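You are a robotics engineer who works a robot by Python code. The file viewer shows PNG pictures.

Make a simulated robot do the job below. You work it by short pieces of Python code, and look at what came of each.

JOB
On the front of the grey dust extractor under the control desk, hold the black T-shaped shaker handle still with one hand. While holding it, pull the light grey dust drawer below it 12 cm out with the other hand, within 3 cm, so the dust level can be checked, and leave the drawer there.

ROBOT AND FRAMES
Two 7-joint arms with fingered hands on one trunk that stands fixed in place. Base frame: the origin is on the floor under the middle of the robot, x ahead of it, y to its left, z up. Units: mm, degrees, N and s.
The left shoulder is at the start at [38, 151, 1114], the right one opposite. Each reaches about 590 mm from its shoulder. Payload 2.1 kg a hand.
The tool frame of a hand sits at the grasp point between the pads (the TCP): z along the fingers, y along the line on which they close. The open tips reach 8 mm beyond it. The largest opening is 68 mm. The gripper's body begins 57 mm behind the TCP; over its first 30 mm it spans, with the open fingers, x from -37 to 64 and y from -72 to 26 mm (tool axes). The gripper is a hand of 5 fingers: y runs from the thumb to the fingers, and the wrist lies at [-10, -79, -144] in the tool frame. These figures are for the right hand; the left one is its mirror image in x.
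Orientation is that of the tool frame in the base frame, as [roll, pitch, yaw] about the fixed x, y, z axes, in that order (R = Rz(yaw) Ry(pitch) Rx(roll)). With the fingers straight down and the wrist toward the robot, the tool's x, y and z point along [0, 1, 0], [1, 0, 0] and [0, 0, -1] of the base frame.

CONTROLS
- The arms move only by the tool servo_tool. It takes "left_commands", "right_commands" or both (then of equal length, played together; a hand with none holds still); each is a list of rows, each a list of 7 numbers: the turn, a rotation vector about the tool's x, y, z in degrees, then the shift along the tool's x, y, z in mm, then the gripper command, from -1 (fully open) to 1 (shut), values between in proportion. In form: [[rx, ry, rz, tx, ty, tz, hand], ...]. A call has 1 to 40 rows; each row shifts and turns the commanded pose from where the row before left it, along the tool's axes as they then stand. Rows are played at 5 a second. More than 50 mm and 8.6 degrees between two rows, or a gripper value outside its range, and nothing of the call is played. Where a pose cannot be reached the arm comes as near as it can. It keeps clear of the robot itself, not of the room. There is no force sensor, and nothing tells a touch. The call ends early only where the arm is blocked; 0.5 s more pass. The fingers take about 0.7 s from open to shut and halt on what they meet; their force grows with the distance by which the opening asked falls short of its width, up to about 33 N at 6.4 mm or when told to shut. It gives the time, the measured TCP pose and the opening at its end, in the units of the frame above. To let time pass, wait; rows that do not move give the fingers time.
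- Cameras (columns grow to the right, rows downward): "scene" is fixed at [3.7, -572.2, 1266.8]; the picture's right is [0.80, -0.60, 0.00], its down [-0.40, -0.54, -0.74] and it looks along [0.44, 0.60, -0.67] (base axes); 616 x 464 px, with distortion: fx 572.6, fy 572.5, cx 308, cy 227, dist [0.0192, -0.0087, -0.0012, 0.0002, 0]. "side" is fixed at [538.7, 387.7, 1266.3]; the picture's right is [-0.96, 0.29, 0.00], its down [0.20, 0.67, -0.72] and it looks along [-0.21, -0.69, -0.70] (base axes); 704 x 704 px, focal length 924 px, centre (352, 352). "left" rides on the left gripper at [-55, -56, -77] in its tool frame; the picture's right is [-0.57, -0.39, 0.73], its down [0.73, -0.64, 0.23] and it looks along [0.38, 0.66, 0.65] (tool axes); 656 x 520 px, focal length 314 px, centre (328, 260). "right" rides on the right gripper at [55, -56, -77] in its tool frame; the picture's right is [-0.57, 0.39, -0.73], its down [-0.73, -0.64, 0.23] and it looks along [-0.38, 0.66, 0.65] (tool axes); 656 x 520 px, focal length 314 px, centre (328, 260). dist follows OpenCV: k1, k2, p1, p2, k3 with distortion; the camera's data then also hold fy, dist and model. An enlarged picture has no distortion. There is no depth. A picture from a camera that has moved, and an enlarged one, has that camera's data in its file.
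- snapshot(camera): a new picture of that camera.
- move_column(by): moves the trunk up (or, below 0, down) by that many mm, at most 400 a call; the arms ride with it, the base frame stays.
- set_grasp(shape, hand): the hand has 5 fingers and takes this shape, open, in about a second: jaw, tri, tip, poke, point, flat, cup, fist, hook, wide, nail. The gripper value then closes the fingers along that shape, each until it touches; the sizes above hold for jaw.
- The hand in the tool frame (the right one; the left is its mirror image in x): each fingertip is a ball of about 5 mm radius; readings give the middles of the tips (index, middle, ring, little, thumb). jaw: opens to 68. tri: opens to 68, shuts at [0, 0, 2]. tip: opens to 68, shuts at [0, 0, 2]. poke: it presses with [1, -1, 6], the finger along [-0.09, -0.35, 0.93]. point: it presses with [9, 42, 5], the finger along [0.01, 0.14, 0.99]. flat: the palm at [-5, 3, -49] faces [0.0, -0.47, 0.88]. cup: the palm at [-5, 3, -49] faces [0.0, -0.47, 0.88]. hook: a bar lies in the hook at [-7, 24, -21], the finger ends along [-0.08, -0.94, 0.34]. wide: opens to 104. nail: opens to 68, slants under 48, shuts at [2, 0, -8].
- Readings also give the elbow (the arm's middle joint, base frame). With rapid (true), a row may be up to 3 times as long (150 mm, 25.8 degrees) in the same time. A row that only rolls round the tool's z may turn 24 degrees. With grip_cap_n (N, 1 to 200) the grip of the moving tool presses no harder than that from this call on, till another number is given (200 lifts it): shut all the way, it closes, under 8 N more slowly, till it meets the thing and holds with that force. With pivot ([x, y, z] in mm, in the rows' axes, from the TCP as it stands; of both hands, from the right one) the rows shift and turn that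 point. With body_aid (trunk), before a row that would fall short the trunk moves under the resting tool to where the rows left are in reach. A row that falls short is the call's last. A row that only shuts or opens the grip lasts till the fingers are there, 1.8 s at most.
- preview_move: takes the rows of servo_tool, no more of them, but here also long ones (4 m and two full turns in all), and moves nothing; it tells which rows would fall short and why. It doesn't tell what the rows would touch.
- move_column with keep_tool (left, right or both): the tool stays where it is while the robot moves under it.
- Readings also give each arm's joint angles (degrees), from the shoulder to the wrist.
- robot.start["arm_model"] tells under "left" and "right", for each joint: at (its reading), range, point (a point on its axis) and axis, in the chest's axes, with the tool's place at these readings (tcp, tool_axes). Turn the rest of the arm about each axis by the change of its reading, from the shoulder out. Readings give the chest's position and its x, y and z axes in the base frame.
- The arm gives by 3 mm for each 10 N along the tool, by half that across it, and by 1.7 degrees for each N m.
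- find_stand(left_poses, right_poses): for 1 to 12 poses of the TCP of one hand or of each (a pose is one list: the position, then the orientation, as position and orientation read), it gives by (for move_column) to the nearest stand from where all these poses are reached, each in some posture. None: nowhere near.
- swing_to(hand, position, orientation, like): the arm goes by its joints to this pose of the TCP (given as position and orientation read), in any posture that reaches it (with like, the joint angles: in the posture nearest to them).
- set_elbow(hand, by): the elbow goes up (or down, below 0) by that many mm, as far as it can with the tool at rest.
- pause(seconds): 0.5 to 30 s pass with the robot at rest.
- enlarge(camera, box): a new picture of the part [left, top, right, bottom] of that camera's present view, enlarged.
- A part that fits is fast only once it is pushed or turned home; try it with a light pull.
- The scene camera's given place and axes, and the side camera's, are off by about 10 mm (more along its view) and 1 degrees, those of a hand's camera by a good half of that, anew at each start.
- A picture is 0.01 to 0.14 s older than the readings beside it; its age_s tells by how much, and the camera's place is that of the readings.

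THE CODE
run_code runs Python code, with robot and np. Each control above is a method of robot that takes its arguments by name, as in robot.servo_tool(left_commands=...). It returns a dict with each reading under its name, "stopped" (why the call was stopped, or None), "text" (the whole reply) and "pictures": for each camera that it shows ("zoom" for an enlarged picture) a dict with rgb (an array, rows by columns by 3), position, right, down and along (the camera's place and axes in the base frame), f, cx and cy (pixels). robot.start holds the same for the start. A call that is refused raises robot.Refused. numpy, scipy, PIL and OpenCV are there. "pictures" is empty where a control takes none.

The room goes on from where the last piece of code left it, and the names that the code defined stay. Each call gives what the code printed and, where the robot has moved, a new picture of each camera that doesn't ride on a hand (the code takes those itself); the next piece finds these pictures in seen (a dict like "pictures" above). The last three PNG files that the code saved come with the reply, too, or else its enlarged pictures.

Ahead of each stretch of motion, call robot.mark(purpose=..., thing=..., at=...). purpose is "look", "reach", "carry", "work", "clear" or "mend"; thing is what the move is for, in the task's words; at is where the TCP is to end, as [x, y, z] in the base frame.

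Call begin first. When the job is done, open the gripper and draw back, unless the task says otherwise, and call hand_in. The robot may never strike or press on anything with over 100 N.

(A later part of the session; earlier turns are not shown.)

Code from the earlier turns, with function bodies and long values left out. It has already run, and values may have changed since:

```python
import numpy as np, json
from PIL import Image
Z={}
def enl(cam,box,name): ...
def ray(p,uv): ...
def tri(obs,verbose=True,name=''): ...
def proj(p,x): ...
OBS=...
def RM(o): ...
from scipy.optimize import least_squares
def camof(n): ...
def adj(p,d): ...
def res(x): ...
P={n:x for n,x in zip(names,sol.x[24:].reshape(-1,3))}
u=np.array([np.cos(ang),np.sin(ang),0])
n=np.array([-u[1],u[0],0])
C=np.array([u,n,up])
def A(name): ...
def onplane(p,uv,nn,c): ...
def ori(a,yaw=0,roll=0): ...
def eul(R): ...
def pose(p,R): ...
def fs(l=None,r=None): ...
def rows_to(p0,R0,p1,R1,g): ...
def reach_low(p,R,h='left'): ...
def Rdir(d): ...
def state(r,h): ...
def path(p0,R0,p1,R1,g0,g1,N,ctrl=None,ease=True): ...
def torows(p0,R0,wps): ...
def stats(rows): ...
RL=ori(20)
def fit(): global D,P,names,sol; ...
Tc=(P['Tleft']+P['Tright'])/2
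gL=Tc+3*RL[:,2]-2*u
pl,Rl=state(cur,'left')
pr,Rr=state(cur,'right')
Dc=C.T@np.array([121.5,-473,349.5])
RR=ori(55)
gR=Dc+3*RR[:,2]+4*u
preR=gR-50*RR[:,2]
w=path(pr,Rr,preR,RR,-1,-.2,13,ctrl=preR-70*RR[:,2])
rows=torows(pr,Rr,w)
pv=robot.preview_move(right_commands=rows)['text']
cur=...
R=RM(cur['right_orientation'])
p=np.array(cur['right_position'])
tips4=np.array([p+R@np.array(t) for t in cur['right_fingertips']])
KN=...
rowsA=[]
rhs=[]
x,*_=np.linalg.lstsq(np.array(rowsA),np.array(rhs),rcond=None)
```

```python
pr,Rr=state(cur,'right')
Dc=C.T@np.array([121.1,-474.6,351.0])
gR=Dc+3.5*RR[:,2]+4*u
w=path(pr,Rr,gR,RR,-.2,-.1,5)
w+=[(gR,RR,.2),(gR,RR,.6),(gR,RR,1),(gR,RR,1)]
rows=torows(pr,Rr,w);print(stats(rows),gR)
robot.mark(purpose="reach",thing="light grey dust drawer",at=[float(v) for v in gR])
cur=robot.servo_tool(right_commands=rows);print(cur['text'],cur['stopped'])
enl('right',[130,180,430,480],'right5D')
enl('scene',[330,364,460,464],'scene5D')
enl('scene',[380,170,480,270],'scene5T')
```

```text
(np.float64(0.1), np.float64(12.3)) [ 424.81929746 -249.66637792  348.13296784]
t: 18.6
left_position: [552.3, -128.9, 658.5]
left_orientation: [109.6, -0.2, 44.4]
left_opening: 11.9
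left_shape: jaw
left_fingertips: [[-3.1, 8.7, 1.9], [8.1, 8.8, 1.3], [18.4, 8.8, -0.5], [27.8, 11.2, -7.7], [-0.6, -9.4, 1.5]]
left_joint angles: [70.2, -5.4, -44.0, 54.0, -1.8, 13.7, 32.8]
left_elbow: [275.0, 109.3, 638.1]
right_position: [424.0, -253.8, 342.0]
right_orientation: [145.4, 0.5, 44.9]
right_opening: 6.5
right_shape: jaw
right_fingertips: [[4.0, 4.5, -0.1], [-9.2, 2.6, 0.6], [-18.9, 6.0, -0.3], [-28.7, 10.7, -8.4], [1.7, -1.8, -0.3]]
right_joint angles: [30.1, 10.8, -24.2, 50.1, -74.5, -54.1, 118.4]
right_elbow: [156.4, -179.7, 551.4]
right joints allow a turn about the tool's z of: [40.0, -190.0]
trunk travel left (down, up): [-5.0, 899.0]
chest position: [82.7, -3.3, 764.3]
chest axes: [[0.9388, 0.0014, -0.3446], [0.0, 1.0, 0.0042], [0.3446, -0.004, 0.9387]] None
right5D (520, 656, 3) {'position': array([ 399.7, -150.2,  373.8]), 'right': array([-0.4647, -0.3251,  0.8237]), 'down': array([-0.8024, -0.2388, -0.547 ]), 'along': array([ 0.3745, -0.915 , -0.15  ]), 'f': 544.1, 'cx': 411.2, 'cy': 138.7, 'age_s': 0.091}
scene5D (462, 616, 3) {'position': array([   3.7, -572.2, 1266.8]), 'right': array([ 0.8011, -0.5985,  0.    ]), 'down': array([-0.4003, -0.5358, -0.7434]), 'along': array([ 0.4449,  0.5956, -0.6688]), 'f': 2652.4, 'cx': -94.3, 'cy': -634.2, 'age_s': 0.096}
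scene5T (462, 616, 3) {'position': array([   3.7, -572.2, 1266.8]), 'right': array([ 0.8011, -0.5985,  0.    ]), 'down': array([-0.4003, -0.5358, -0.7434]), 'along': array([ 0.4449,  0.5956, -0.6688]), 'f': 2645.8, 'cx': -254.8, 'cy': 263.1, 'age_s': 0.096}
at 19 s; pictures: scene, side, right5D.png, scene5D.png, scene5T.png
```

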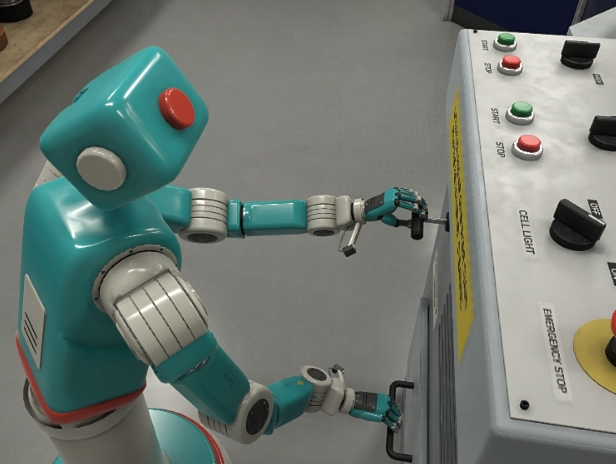

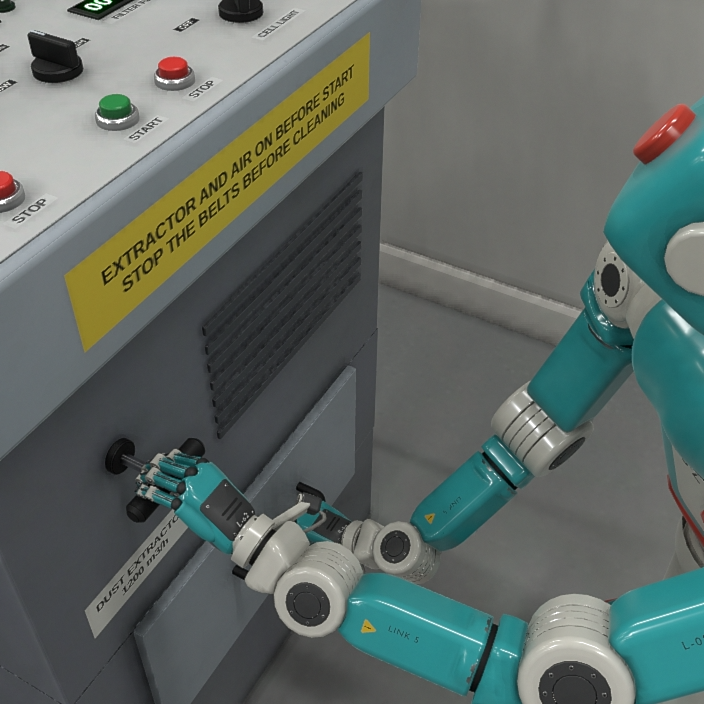

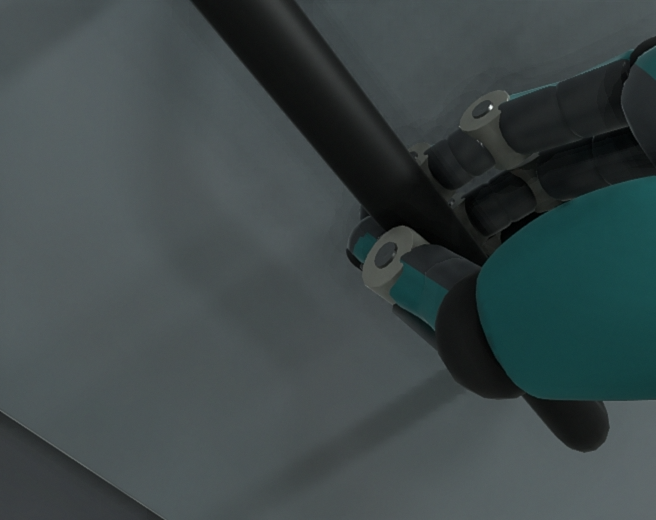

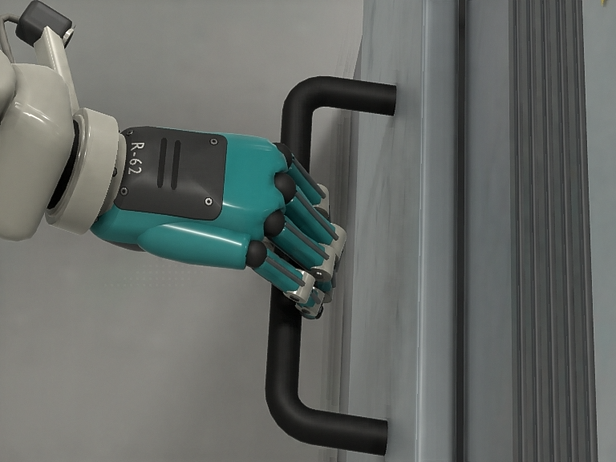

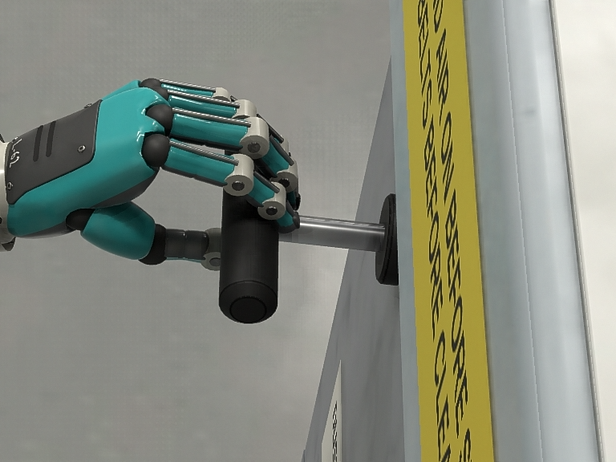

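```python
pr5,Rr5=state(cur,'right')
w=path(gR,RR,gR+121*n,RR,1,1,13)
rows=torows(gR,RR,w);print(stats(rows))
pv=robot.preview_move(right_commands=rows)['text'];print(pv)
if pv.startswith('every row'):
    robot.mark(purpose="work",thing="light grey dust drawer",at=[float(v) for v in gR+121*n])
    cur=robot.servo_tool(right_commands=rows);print(cur['text'],cur['stopped'])
    print(C@(np.array(cur['right_position'])-pr5))
    enl('scene',[280,260,480,464],'scene6D')
    enl('side',[180,350,520,704],'side6D')
    enl('scene',[380,170,480,270],'scene6T')
```

```text
(np.float64(0.0), np.float64(11.6))
every row is in reach
right fingertips at the last pose, as now bent (base frame): [[343.0, -163.0, 352.0], [333.0, -172.0, 351.0], [328.0, -180.0, 353.0], [321.0, -186.0, 363.0], [338.0, -161.0, 349.0]]
t: 22.2
left_position: [552.3, -128.3, 658.1]
left_orientation: [109.5, -0.1, 44.5]
left_opening: 12.7
left_shape: jaw
left_fingertips: [[-3.2, 8.3, 0.9], [8.4, 8.8, 1.2], [18.4, 8.8, -0.5], [27.8, 11.2, -7.7], [0.3, -10.3, 1.1]]
left_joint angles: [70.3, -5.5, -44.0, 53.7, -1.7, 13.8, 32.8]
left_elbow: [272.6, 110.6, 636.2]
right_position: [338.0, -165.6, 342.8]
right_orientation: [144.9, 0.3, 44.8]
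right_opening: 6.1
right_shape: jaw
right_fingertips: [[2.7, 1.4, 0.2], [-7.3, 1.6, -0.3], [-18.7, 2.7, -0.6], [-28.9, 9.2, -8.4], [2.0, -5.2, 0.3]]
right_joint angles: [20.3, 13.5, -52.1, 69.2, -63.3, -83.6, 120.0]
right_elbow: [110.0, -180.6, 542.9]
right joints allow a turn about the tool's z of: [30.0, -330.0]
trunk travel left (down, up): [-5.0, 899.0]
chest position: [80.8, -2.0, 764.9]
chest axes: [[0.9393, 0.0011, -0.3431], [0.0001, 1.0, 0.0035], [0.3431, -0.0033, 0.9393]] None
[  1.2331507 123.1816518   0.8      ]
scene6D (462, 616, 3) {'position': array([   3.7, -572.2, 1266.8]), 'right': array([ 0.8011, -0.5985,  0.    ]), 'down': array([-0.4003, -0.5358, -0.7434]), 'along': array([ 0.4449,  0.5956, -0.6688]), 'f': 1299.2, 'cx': 144.9, 'cy': -75.0, 'age_s': 0.096}
side6D (704, 704, 3) {'position': array([ 538.7,  387.7, 1266.3]), 'right': array([-0.9563,  0.2923,  0.    ]), 'down': array([ 0.2038,  0.6667, -0.7169]), 'along': array([-0.2096, -0.6856, -0.6972]), 'f': 1837.0, 'cx': 356.0, 'cy': 4.0, 'age_s': 0.1}
scene6T (462, 616, 3) {'position': array([   3.7, -572.2, 1266.8]), 'right': array([ 0.8011, -0.5985,  0.    ]), 'down': array([-0.4003, -0.5358, -0.7434]), 'along': array([ 0.4449,  0.5956, -0.6688]), 'f': 2645.8, 'cx': -254.8, 'cy': 263.1, 'age_s': 0.096}
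at 22 s; pictures: scene, side, scene6D.png, side6D.png, scene6T.png
```

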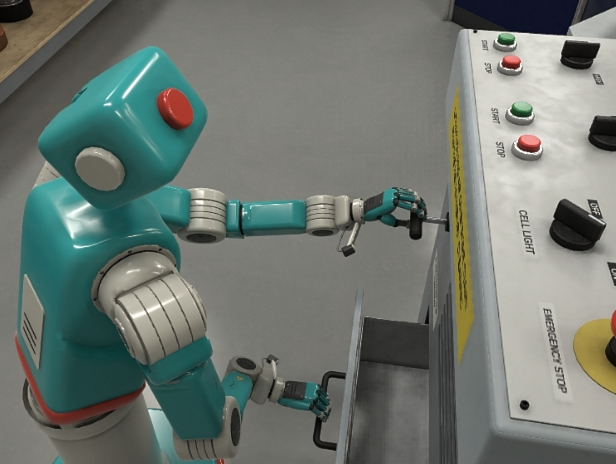

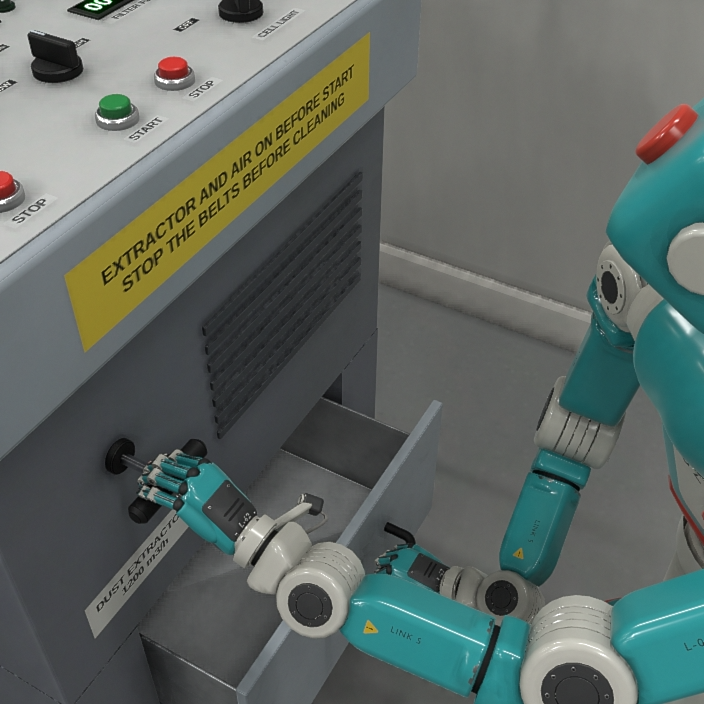

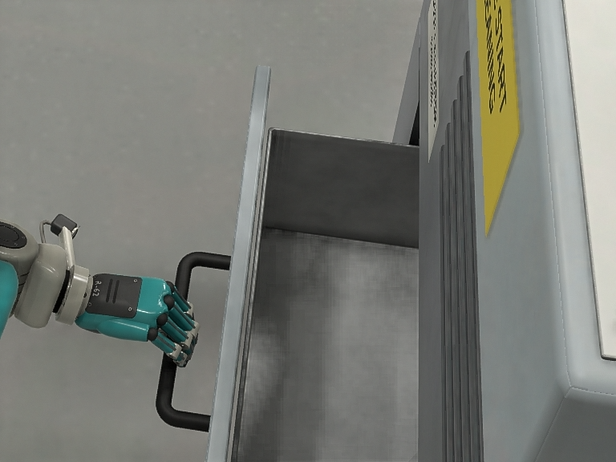

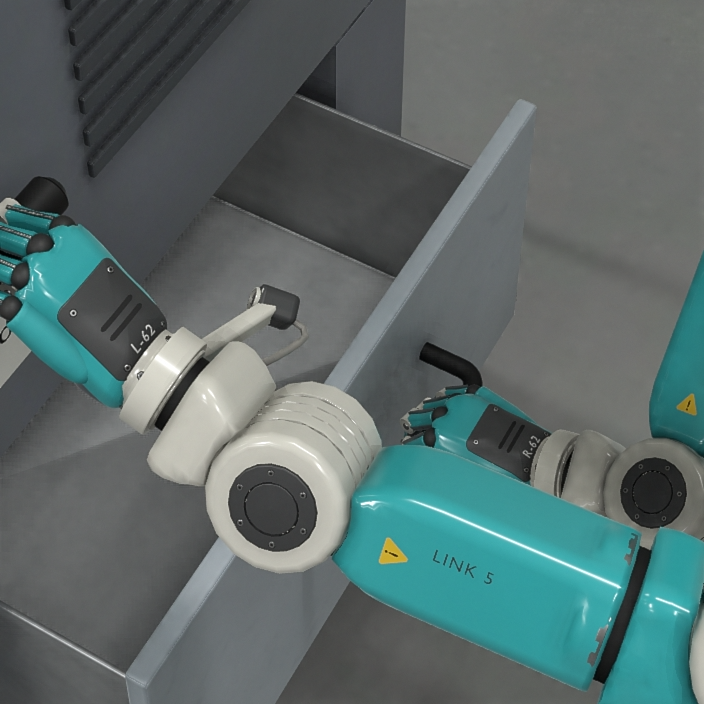

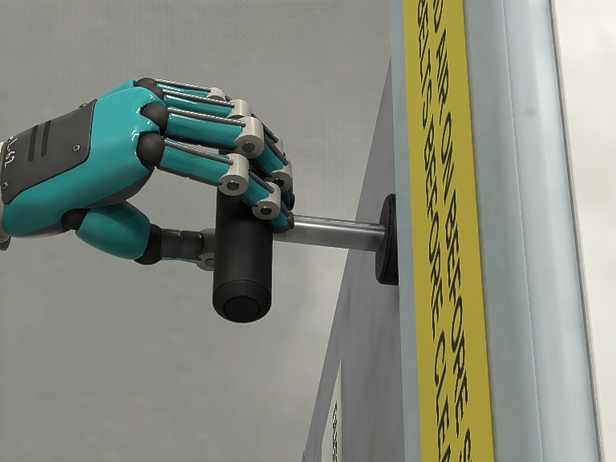

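```python
def travel(nm,k,uv):
    s=least_squares(lambda t:proj(A(nm),P[k]+t[0]*n)-uv,[100.]);return round(s.x[0],1),s.fun.round(1)
for nm,k,uv in [('scene6D','drLT',(257,67)),('scene6D','DbaseL',(229,263)),('scene6D','DbaseR',(209,423)),('side6D','drRT',(535,106)),('side6D','DbaseR',(426,352)),('side6D','drLT',(143,685)),('scene6T','Tright',(242,307))]:
    print(nm,k,travel(nm,k,uv))
pr,Rr=state(cur,'right');pl,Rl=state(cur,'left')
g1=gR+121*n
wR=[(g1,RR,.4),(g1,RR,-.2),(g1,RR,-.2)]+path(g1,RR,g1-75*RR[:,2],RR,-.2,-.6,6)
print(robot.preview_move(right_commands=torows(g1,RR,wR))['text'])
```

```text
scene6D drLT (np.float64(125.0), array([ 0. , -0.2]))
scene6D DbaseL (np.float64(127.2), array([ 0. , -0.3]))
scene6D DbaseR (np.float64(127.2), array([-0.,  0.]))
side6D drRT (np.float64(124.0), array([-0.4,  1.1]))
side6D DbaseR (np.float64(126.6), array([-0.4,  0.9]))
side6D drLT (np.float64(123.0), array([-0.3,  0.6]))
scene6T Tright (np.float64(3.4), array([-0.2,  1.7]))
every row is in reach
right fingertips at the last pose, as now bent (base frame): [[310.0, -131.0, 412.0], [303.0, -139.0, 412.0], [297.0, -147.0, 413.0], [289.0, -155.0, 423.0], [306.0, -129.0, 408.0]]
at 22 s; pictures: scene, side
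```

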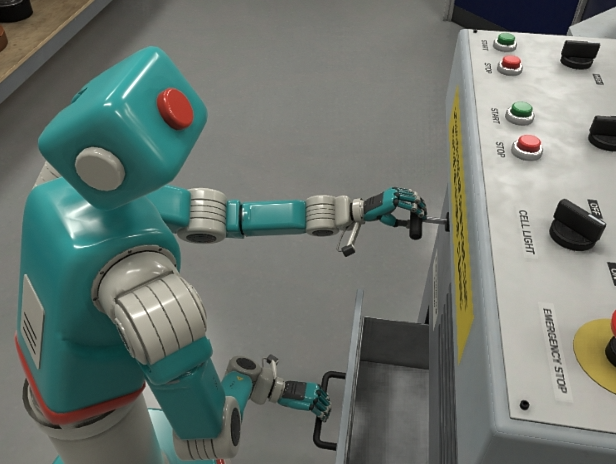

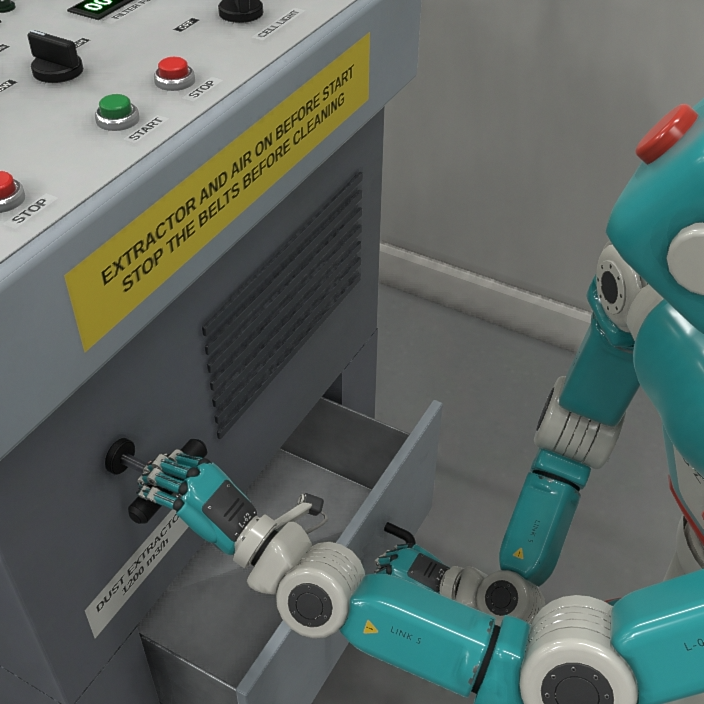

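```python
end=g1-90*RR[:,2]
back=path(g1,RR,end,RR,-.1,-.1,7)
gs=[-.1,-.1,-.15,-.35,-.6,-.85,-1]
wR=[(g1,RR,.5),(g1,RR,-.1),(g1,RR,-.1),(g1,RR,-.1)]+[(p,R,g) for (p,R,_),g in zip(back,gs)]
rows=torows(g1,RR,wR)
pv=robot.preview_move(right_commands=rows)['text'];print(pv)
if pv.startswith('every row'):
    robot.mark(purpose="clear",thing="light grey dust drawer",at=[float(v) for v in end])
    cur=robot.servo_tool(right_commands=rows);print(cur['text'],cur['stopped'])
    enl('scene',[280,260,480,464],'scene7D')
    enl('scene',[380,170,480,270],'scene7T')
```

```text
every row is in reach
right fingertips at the last pose, as now bent (base frame): [[304.0, -125.0, 424.0], [297.0, -133.0, 424.0], [291.0, -141.0, 425.0], [283.0, -149.0, 435.0], [300.0, -122.0, 421.0]]
t: 27.4
left_position: [552.5, -129.7, 658.5]
left_orientation: [109.5, -0.1, 44.4]
left_opening: 12.7
left_shape: jaw
left_fingertips: [[-3.2, 8.3, 0.9], [7.8, 8.1, 0.9], [18.4, 8.8, -0.5], [27.8, 11.2, -7.7], [0.3, -10.3, 1.1]]
left_joint angles: [71.1, -6.4, -43.9, 51.1, -1.7, 15.0, 32.7]
left_elbow: [275.2, 110.9, 642.2]
right_position: [300.4, -126.3, 424.3]
right_orientation: [145.0, 0.2, 44.6]
right_opening: 65.2
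right_shape: jaw
right_fingertips: [[4.8, 37.1, 2.6], [-6.6, 39.7, 2.9], [-17.7, 39.5, 0.7], [-27.7, 35.5, -10.9], [-0.8, -39.5, 0.8]]
right_joint angles: [19.2, 20.5, -65.4, 102.3, -60.8, -108.0, 103.4]
right_elbow: [103.0, -206.5, 544.5]
right joints allow a turn about the tool's z of: [20.0, 0.0]
trunk travel left (down, up): [-5.0, 899.0]
chest position: [80.8, -1.7, 765.4]
chest axes: [[0.9403, 0.0005, -0.3402], [0.0, 1.0, 0.0016], [0.3402, -0.0015, 0.9403]] None
scene7D (462, 616, 3) {'position': array([   3.7, -572.2, 1266.8]), 'right': array([ 0.8011, -0.5985,  0.    ]), 'down': array([-0.4003, -0.5358, -0.7434]), 'along': array([ 0.4449,  0.5956, -0.6688]), 'f': 1299.2, 'cx': 144.9, 'cy': -75.0, 'age_s': 0.091}
scene7T (462, 616, 3) {'position': array([   3.7, -572.2, 1266.8]), 'right': array([ 0.8011, -0.5985,  0.    ]), 'down': array([-0.4003, -0.5358, -0.7434]), 'along': array([ 0.4449,  0.5956, -0.6688]), 'f': 2645.8, 'cx': -254.8, 'cy': 263.1, 'age_s': 0.091}
at 27 s; pictures: scene, side, scene7D.png, scene7T.png
```

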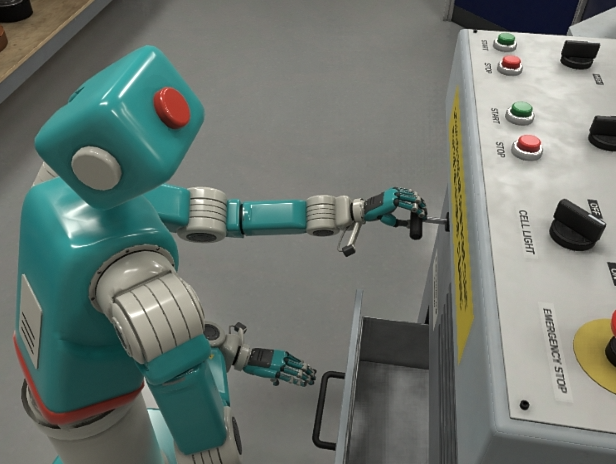

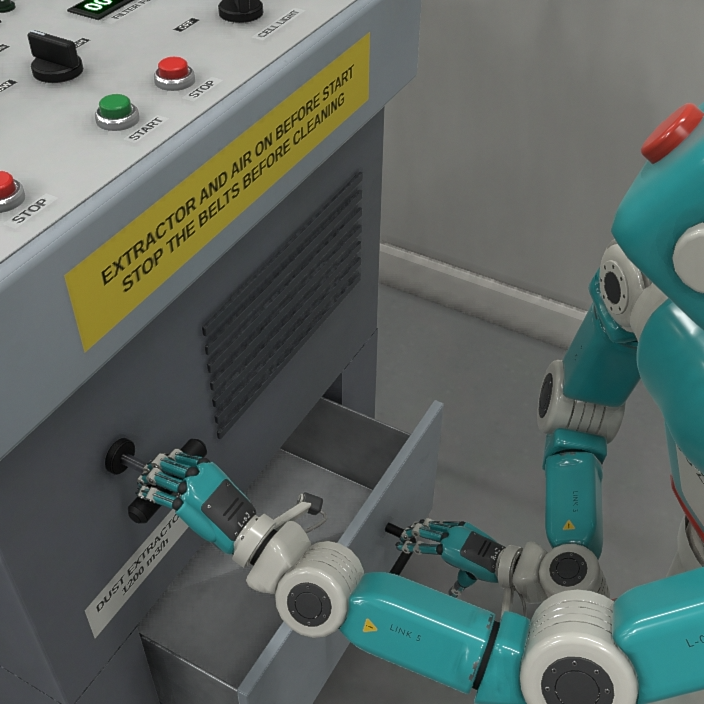

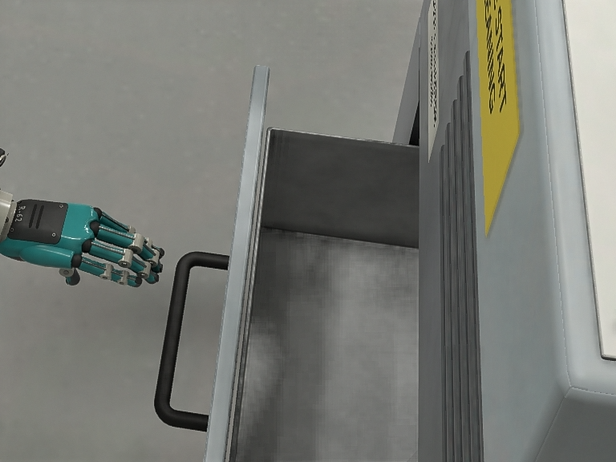

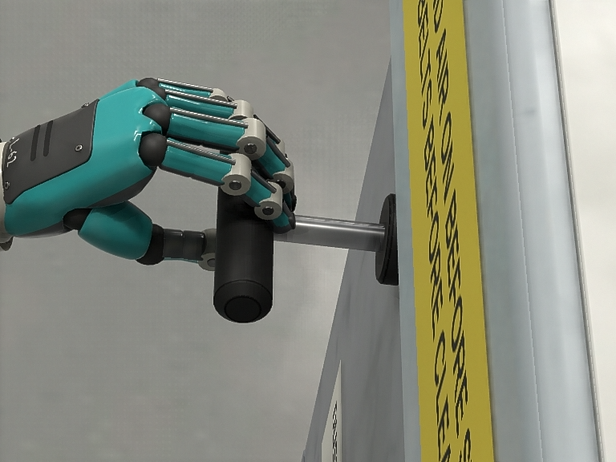

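```python
endL=gL-110*RL[:,2]
wL=[(gL,RL,.2),(gL,RL,-.5),(gL,RL,-1),(gL,RL,-1)]+path(gL,RL,endL,RL,-1,-1,7)
rows=torows(gL,RL,wL)
pv=robot.preview_move(left_commands=rows)['text'];print(pv)
if pv.startswith('every row'):
    robot.mark(purpose="clear",thing="black T-shaped shaker handle",at=[float(v) for v in endL])
    cur=robot.servo_tool(left_commands=rows);print(cur['text'],cur['stopped'])
    enl('scene',[280,260,480,464],'scene8D')
    enl('scene',[380,170,480,270],'scene8T')
    enl('side',[180,350,520,704],'side8D')
```

```text
every row is in reach
left fingertips at the last pose, as now bent (base frame): [[479.0, -60.0, 704.0], [486.0, -52.0, 704.0], [494.0, -44.0, 705.0], [496.0, -32.0, 710.0], [477.0, -53.0, 687.0]]
t: 36.0
left_position: [477.8, -53.5, 696.7]
left_orientation: [109.9, 0.3, 44.5]
left_opening: 62.3
left_shape: jaw
left_fingertips: [[-3.2, 37.8, 1.9], [7.9, 37.6, 2.0], [17.7, 39.0, -0.1], [28.6, 37.3, -11.7], [-0.4, -39.3, 0.8]]
left_joint angles: [57.3, 20.2, -44.0, 104.4, 2.8, -10.4, 38.0]
left_elbow: [238.1, 210.7, 601.9]
right_position: [300.3, -126.2, 424.3]
right_orientation: [145.0, 0.3, 44.6]
right_opening: 65.2
right_shape: jaw
right_fingertips: [[4.8, 37.1, 2.6], [-6.6, 39.7, 2.9], [-17.7, 39.5, 0.7], [-27.7, 35.5, -10.9], [-0.8, -39.5, 0.8]]
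right_joint angles: [19.2, 20.6, -65.3, 102.2, -60.6, -107.8, 103.4]
right_elbow: [103.0, -206.5, 544.5]
left joints allow a turn about the tool's z of: [290.0, -50.0]
trunk travel left (down, up): [-5.0, 899.0]
chest position: [79.5, -0.8, 764.5]
chest axes: [[0.9409, 0.0001, -0.3388], [0.0, 1.0, 0.0001], [0.3388, -0.0001, 0.9409]] None
scene8D (462, 616, 3) {'position': array([   3.7, -572.2, 1266.8]), 'right': array([ 0.8011, -0.5985,  0.    ]), 'down': array([-0.4003, -0.5358, -0.7434]), 'along': array([ 0.4449,  0.5956, -0.6688]), 'f': 1299.2, 'cx': 144.9, 'cy': -75.0, 'age_s': 0.084}
scene8T (462, 616, 3) {'position': array([   3.7, -572.2, 1266.8]), 'right': array([ 0.8011, -0.5985,  0.    ]), 'down': array([-0.4003, -0.5358, -0.7434]), 'along': array([ 0.4449,  0.5956, -0.6688]), 'f': 2645.8, 'cx': -254.8, 'cy': 263.1, 'age_s': 0.084}
side8D (704, 704, 3) {'position': array([ 538.7,  387.7, 1266.3]), 'right': array([-0.9563,  0.2923,  0.    ]), 'down': array([ 0.2038,  0.6667, -0.7169]), 'along': array([-0.2096, -0.6856, -0.6972]), 'f': 1837.0, 'cx': 356.0, 'cy': 4.0, 'age_s': 0.087}
at 36 s; pictures: scene, side, scene8D.png, scene8T.png, side8D.png
```

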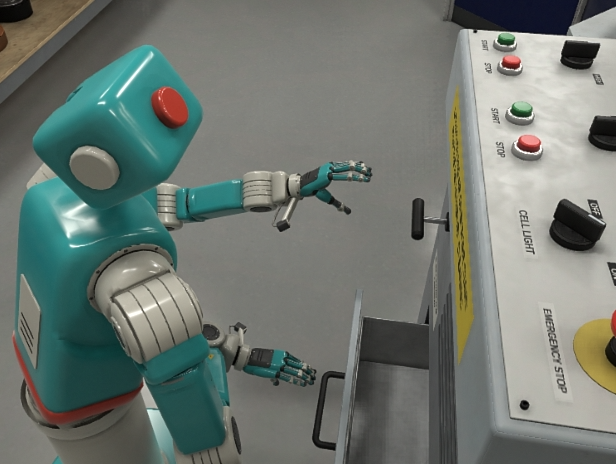

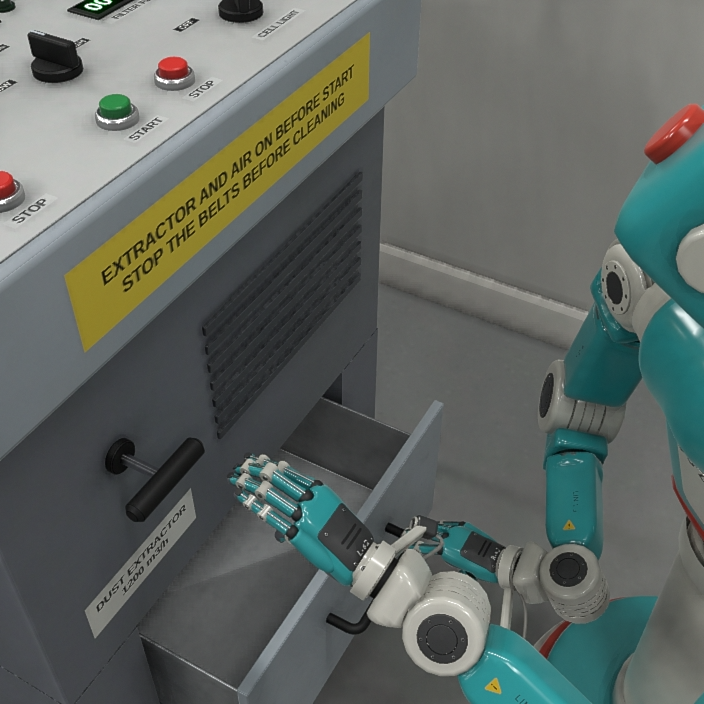

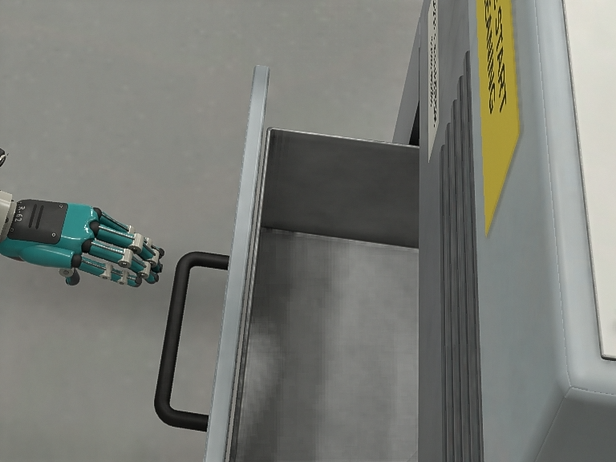

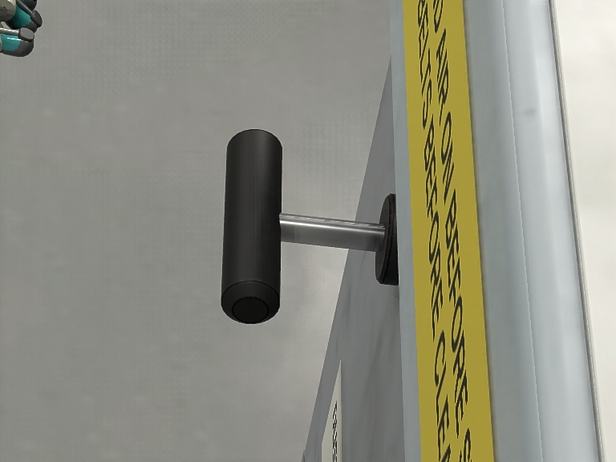

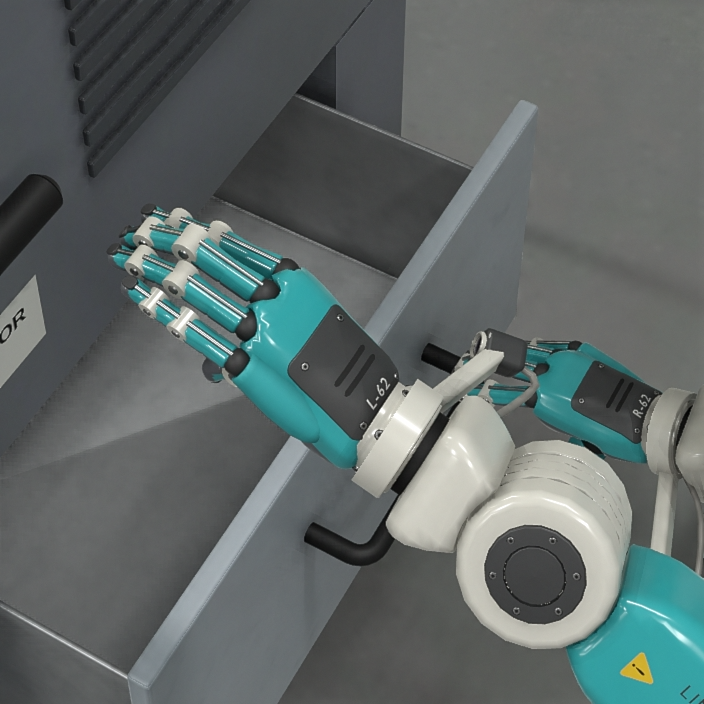

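```python
for nm,k,uv in [('scene8D','drLT',(255,67)),('scene8D','DbaseL',(228,263)),('scene8D','DbaseR',(207,423)),('side8D','drRT',(537,107)),('side8D','DbaseR',(428,353)),('side8D','DbaseL',(311,533)),('scene8T','Tright',(251,308))]:
    print(nm,k,travel(nm,k,uv))
```

```text
scene8D drLT (np.float64(126.7), array([ 0.1, -0.5]))
scene8D DbaseL (np.float64(128.0), array([ 0.1, -0.4]))
scene8D DbaseR (np.float64(128.6), array([ 0. , -0.3]))
side8D drRT (np.float64(125.4), array([-0.4,  0.9]))
side8D DbaseR (np.float64(128.0), array([-0.4,  0.8]))
side8D DbaseL (np.float64(127.1), array([ 0., -0.]))
scene8T Tright (np.float64(0.4), array([-0.2,  1.7]))
at 36 s; pictures: none, as the robot has not moved
```

Request:
hand_in()

```text
Handed in.
```

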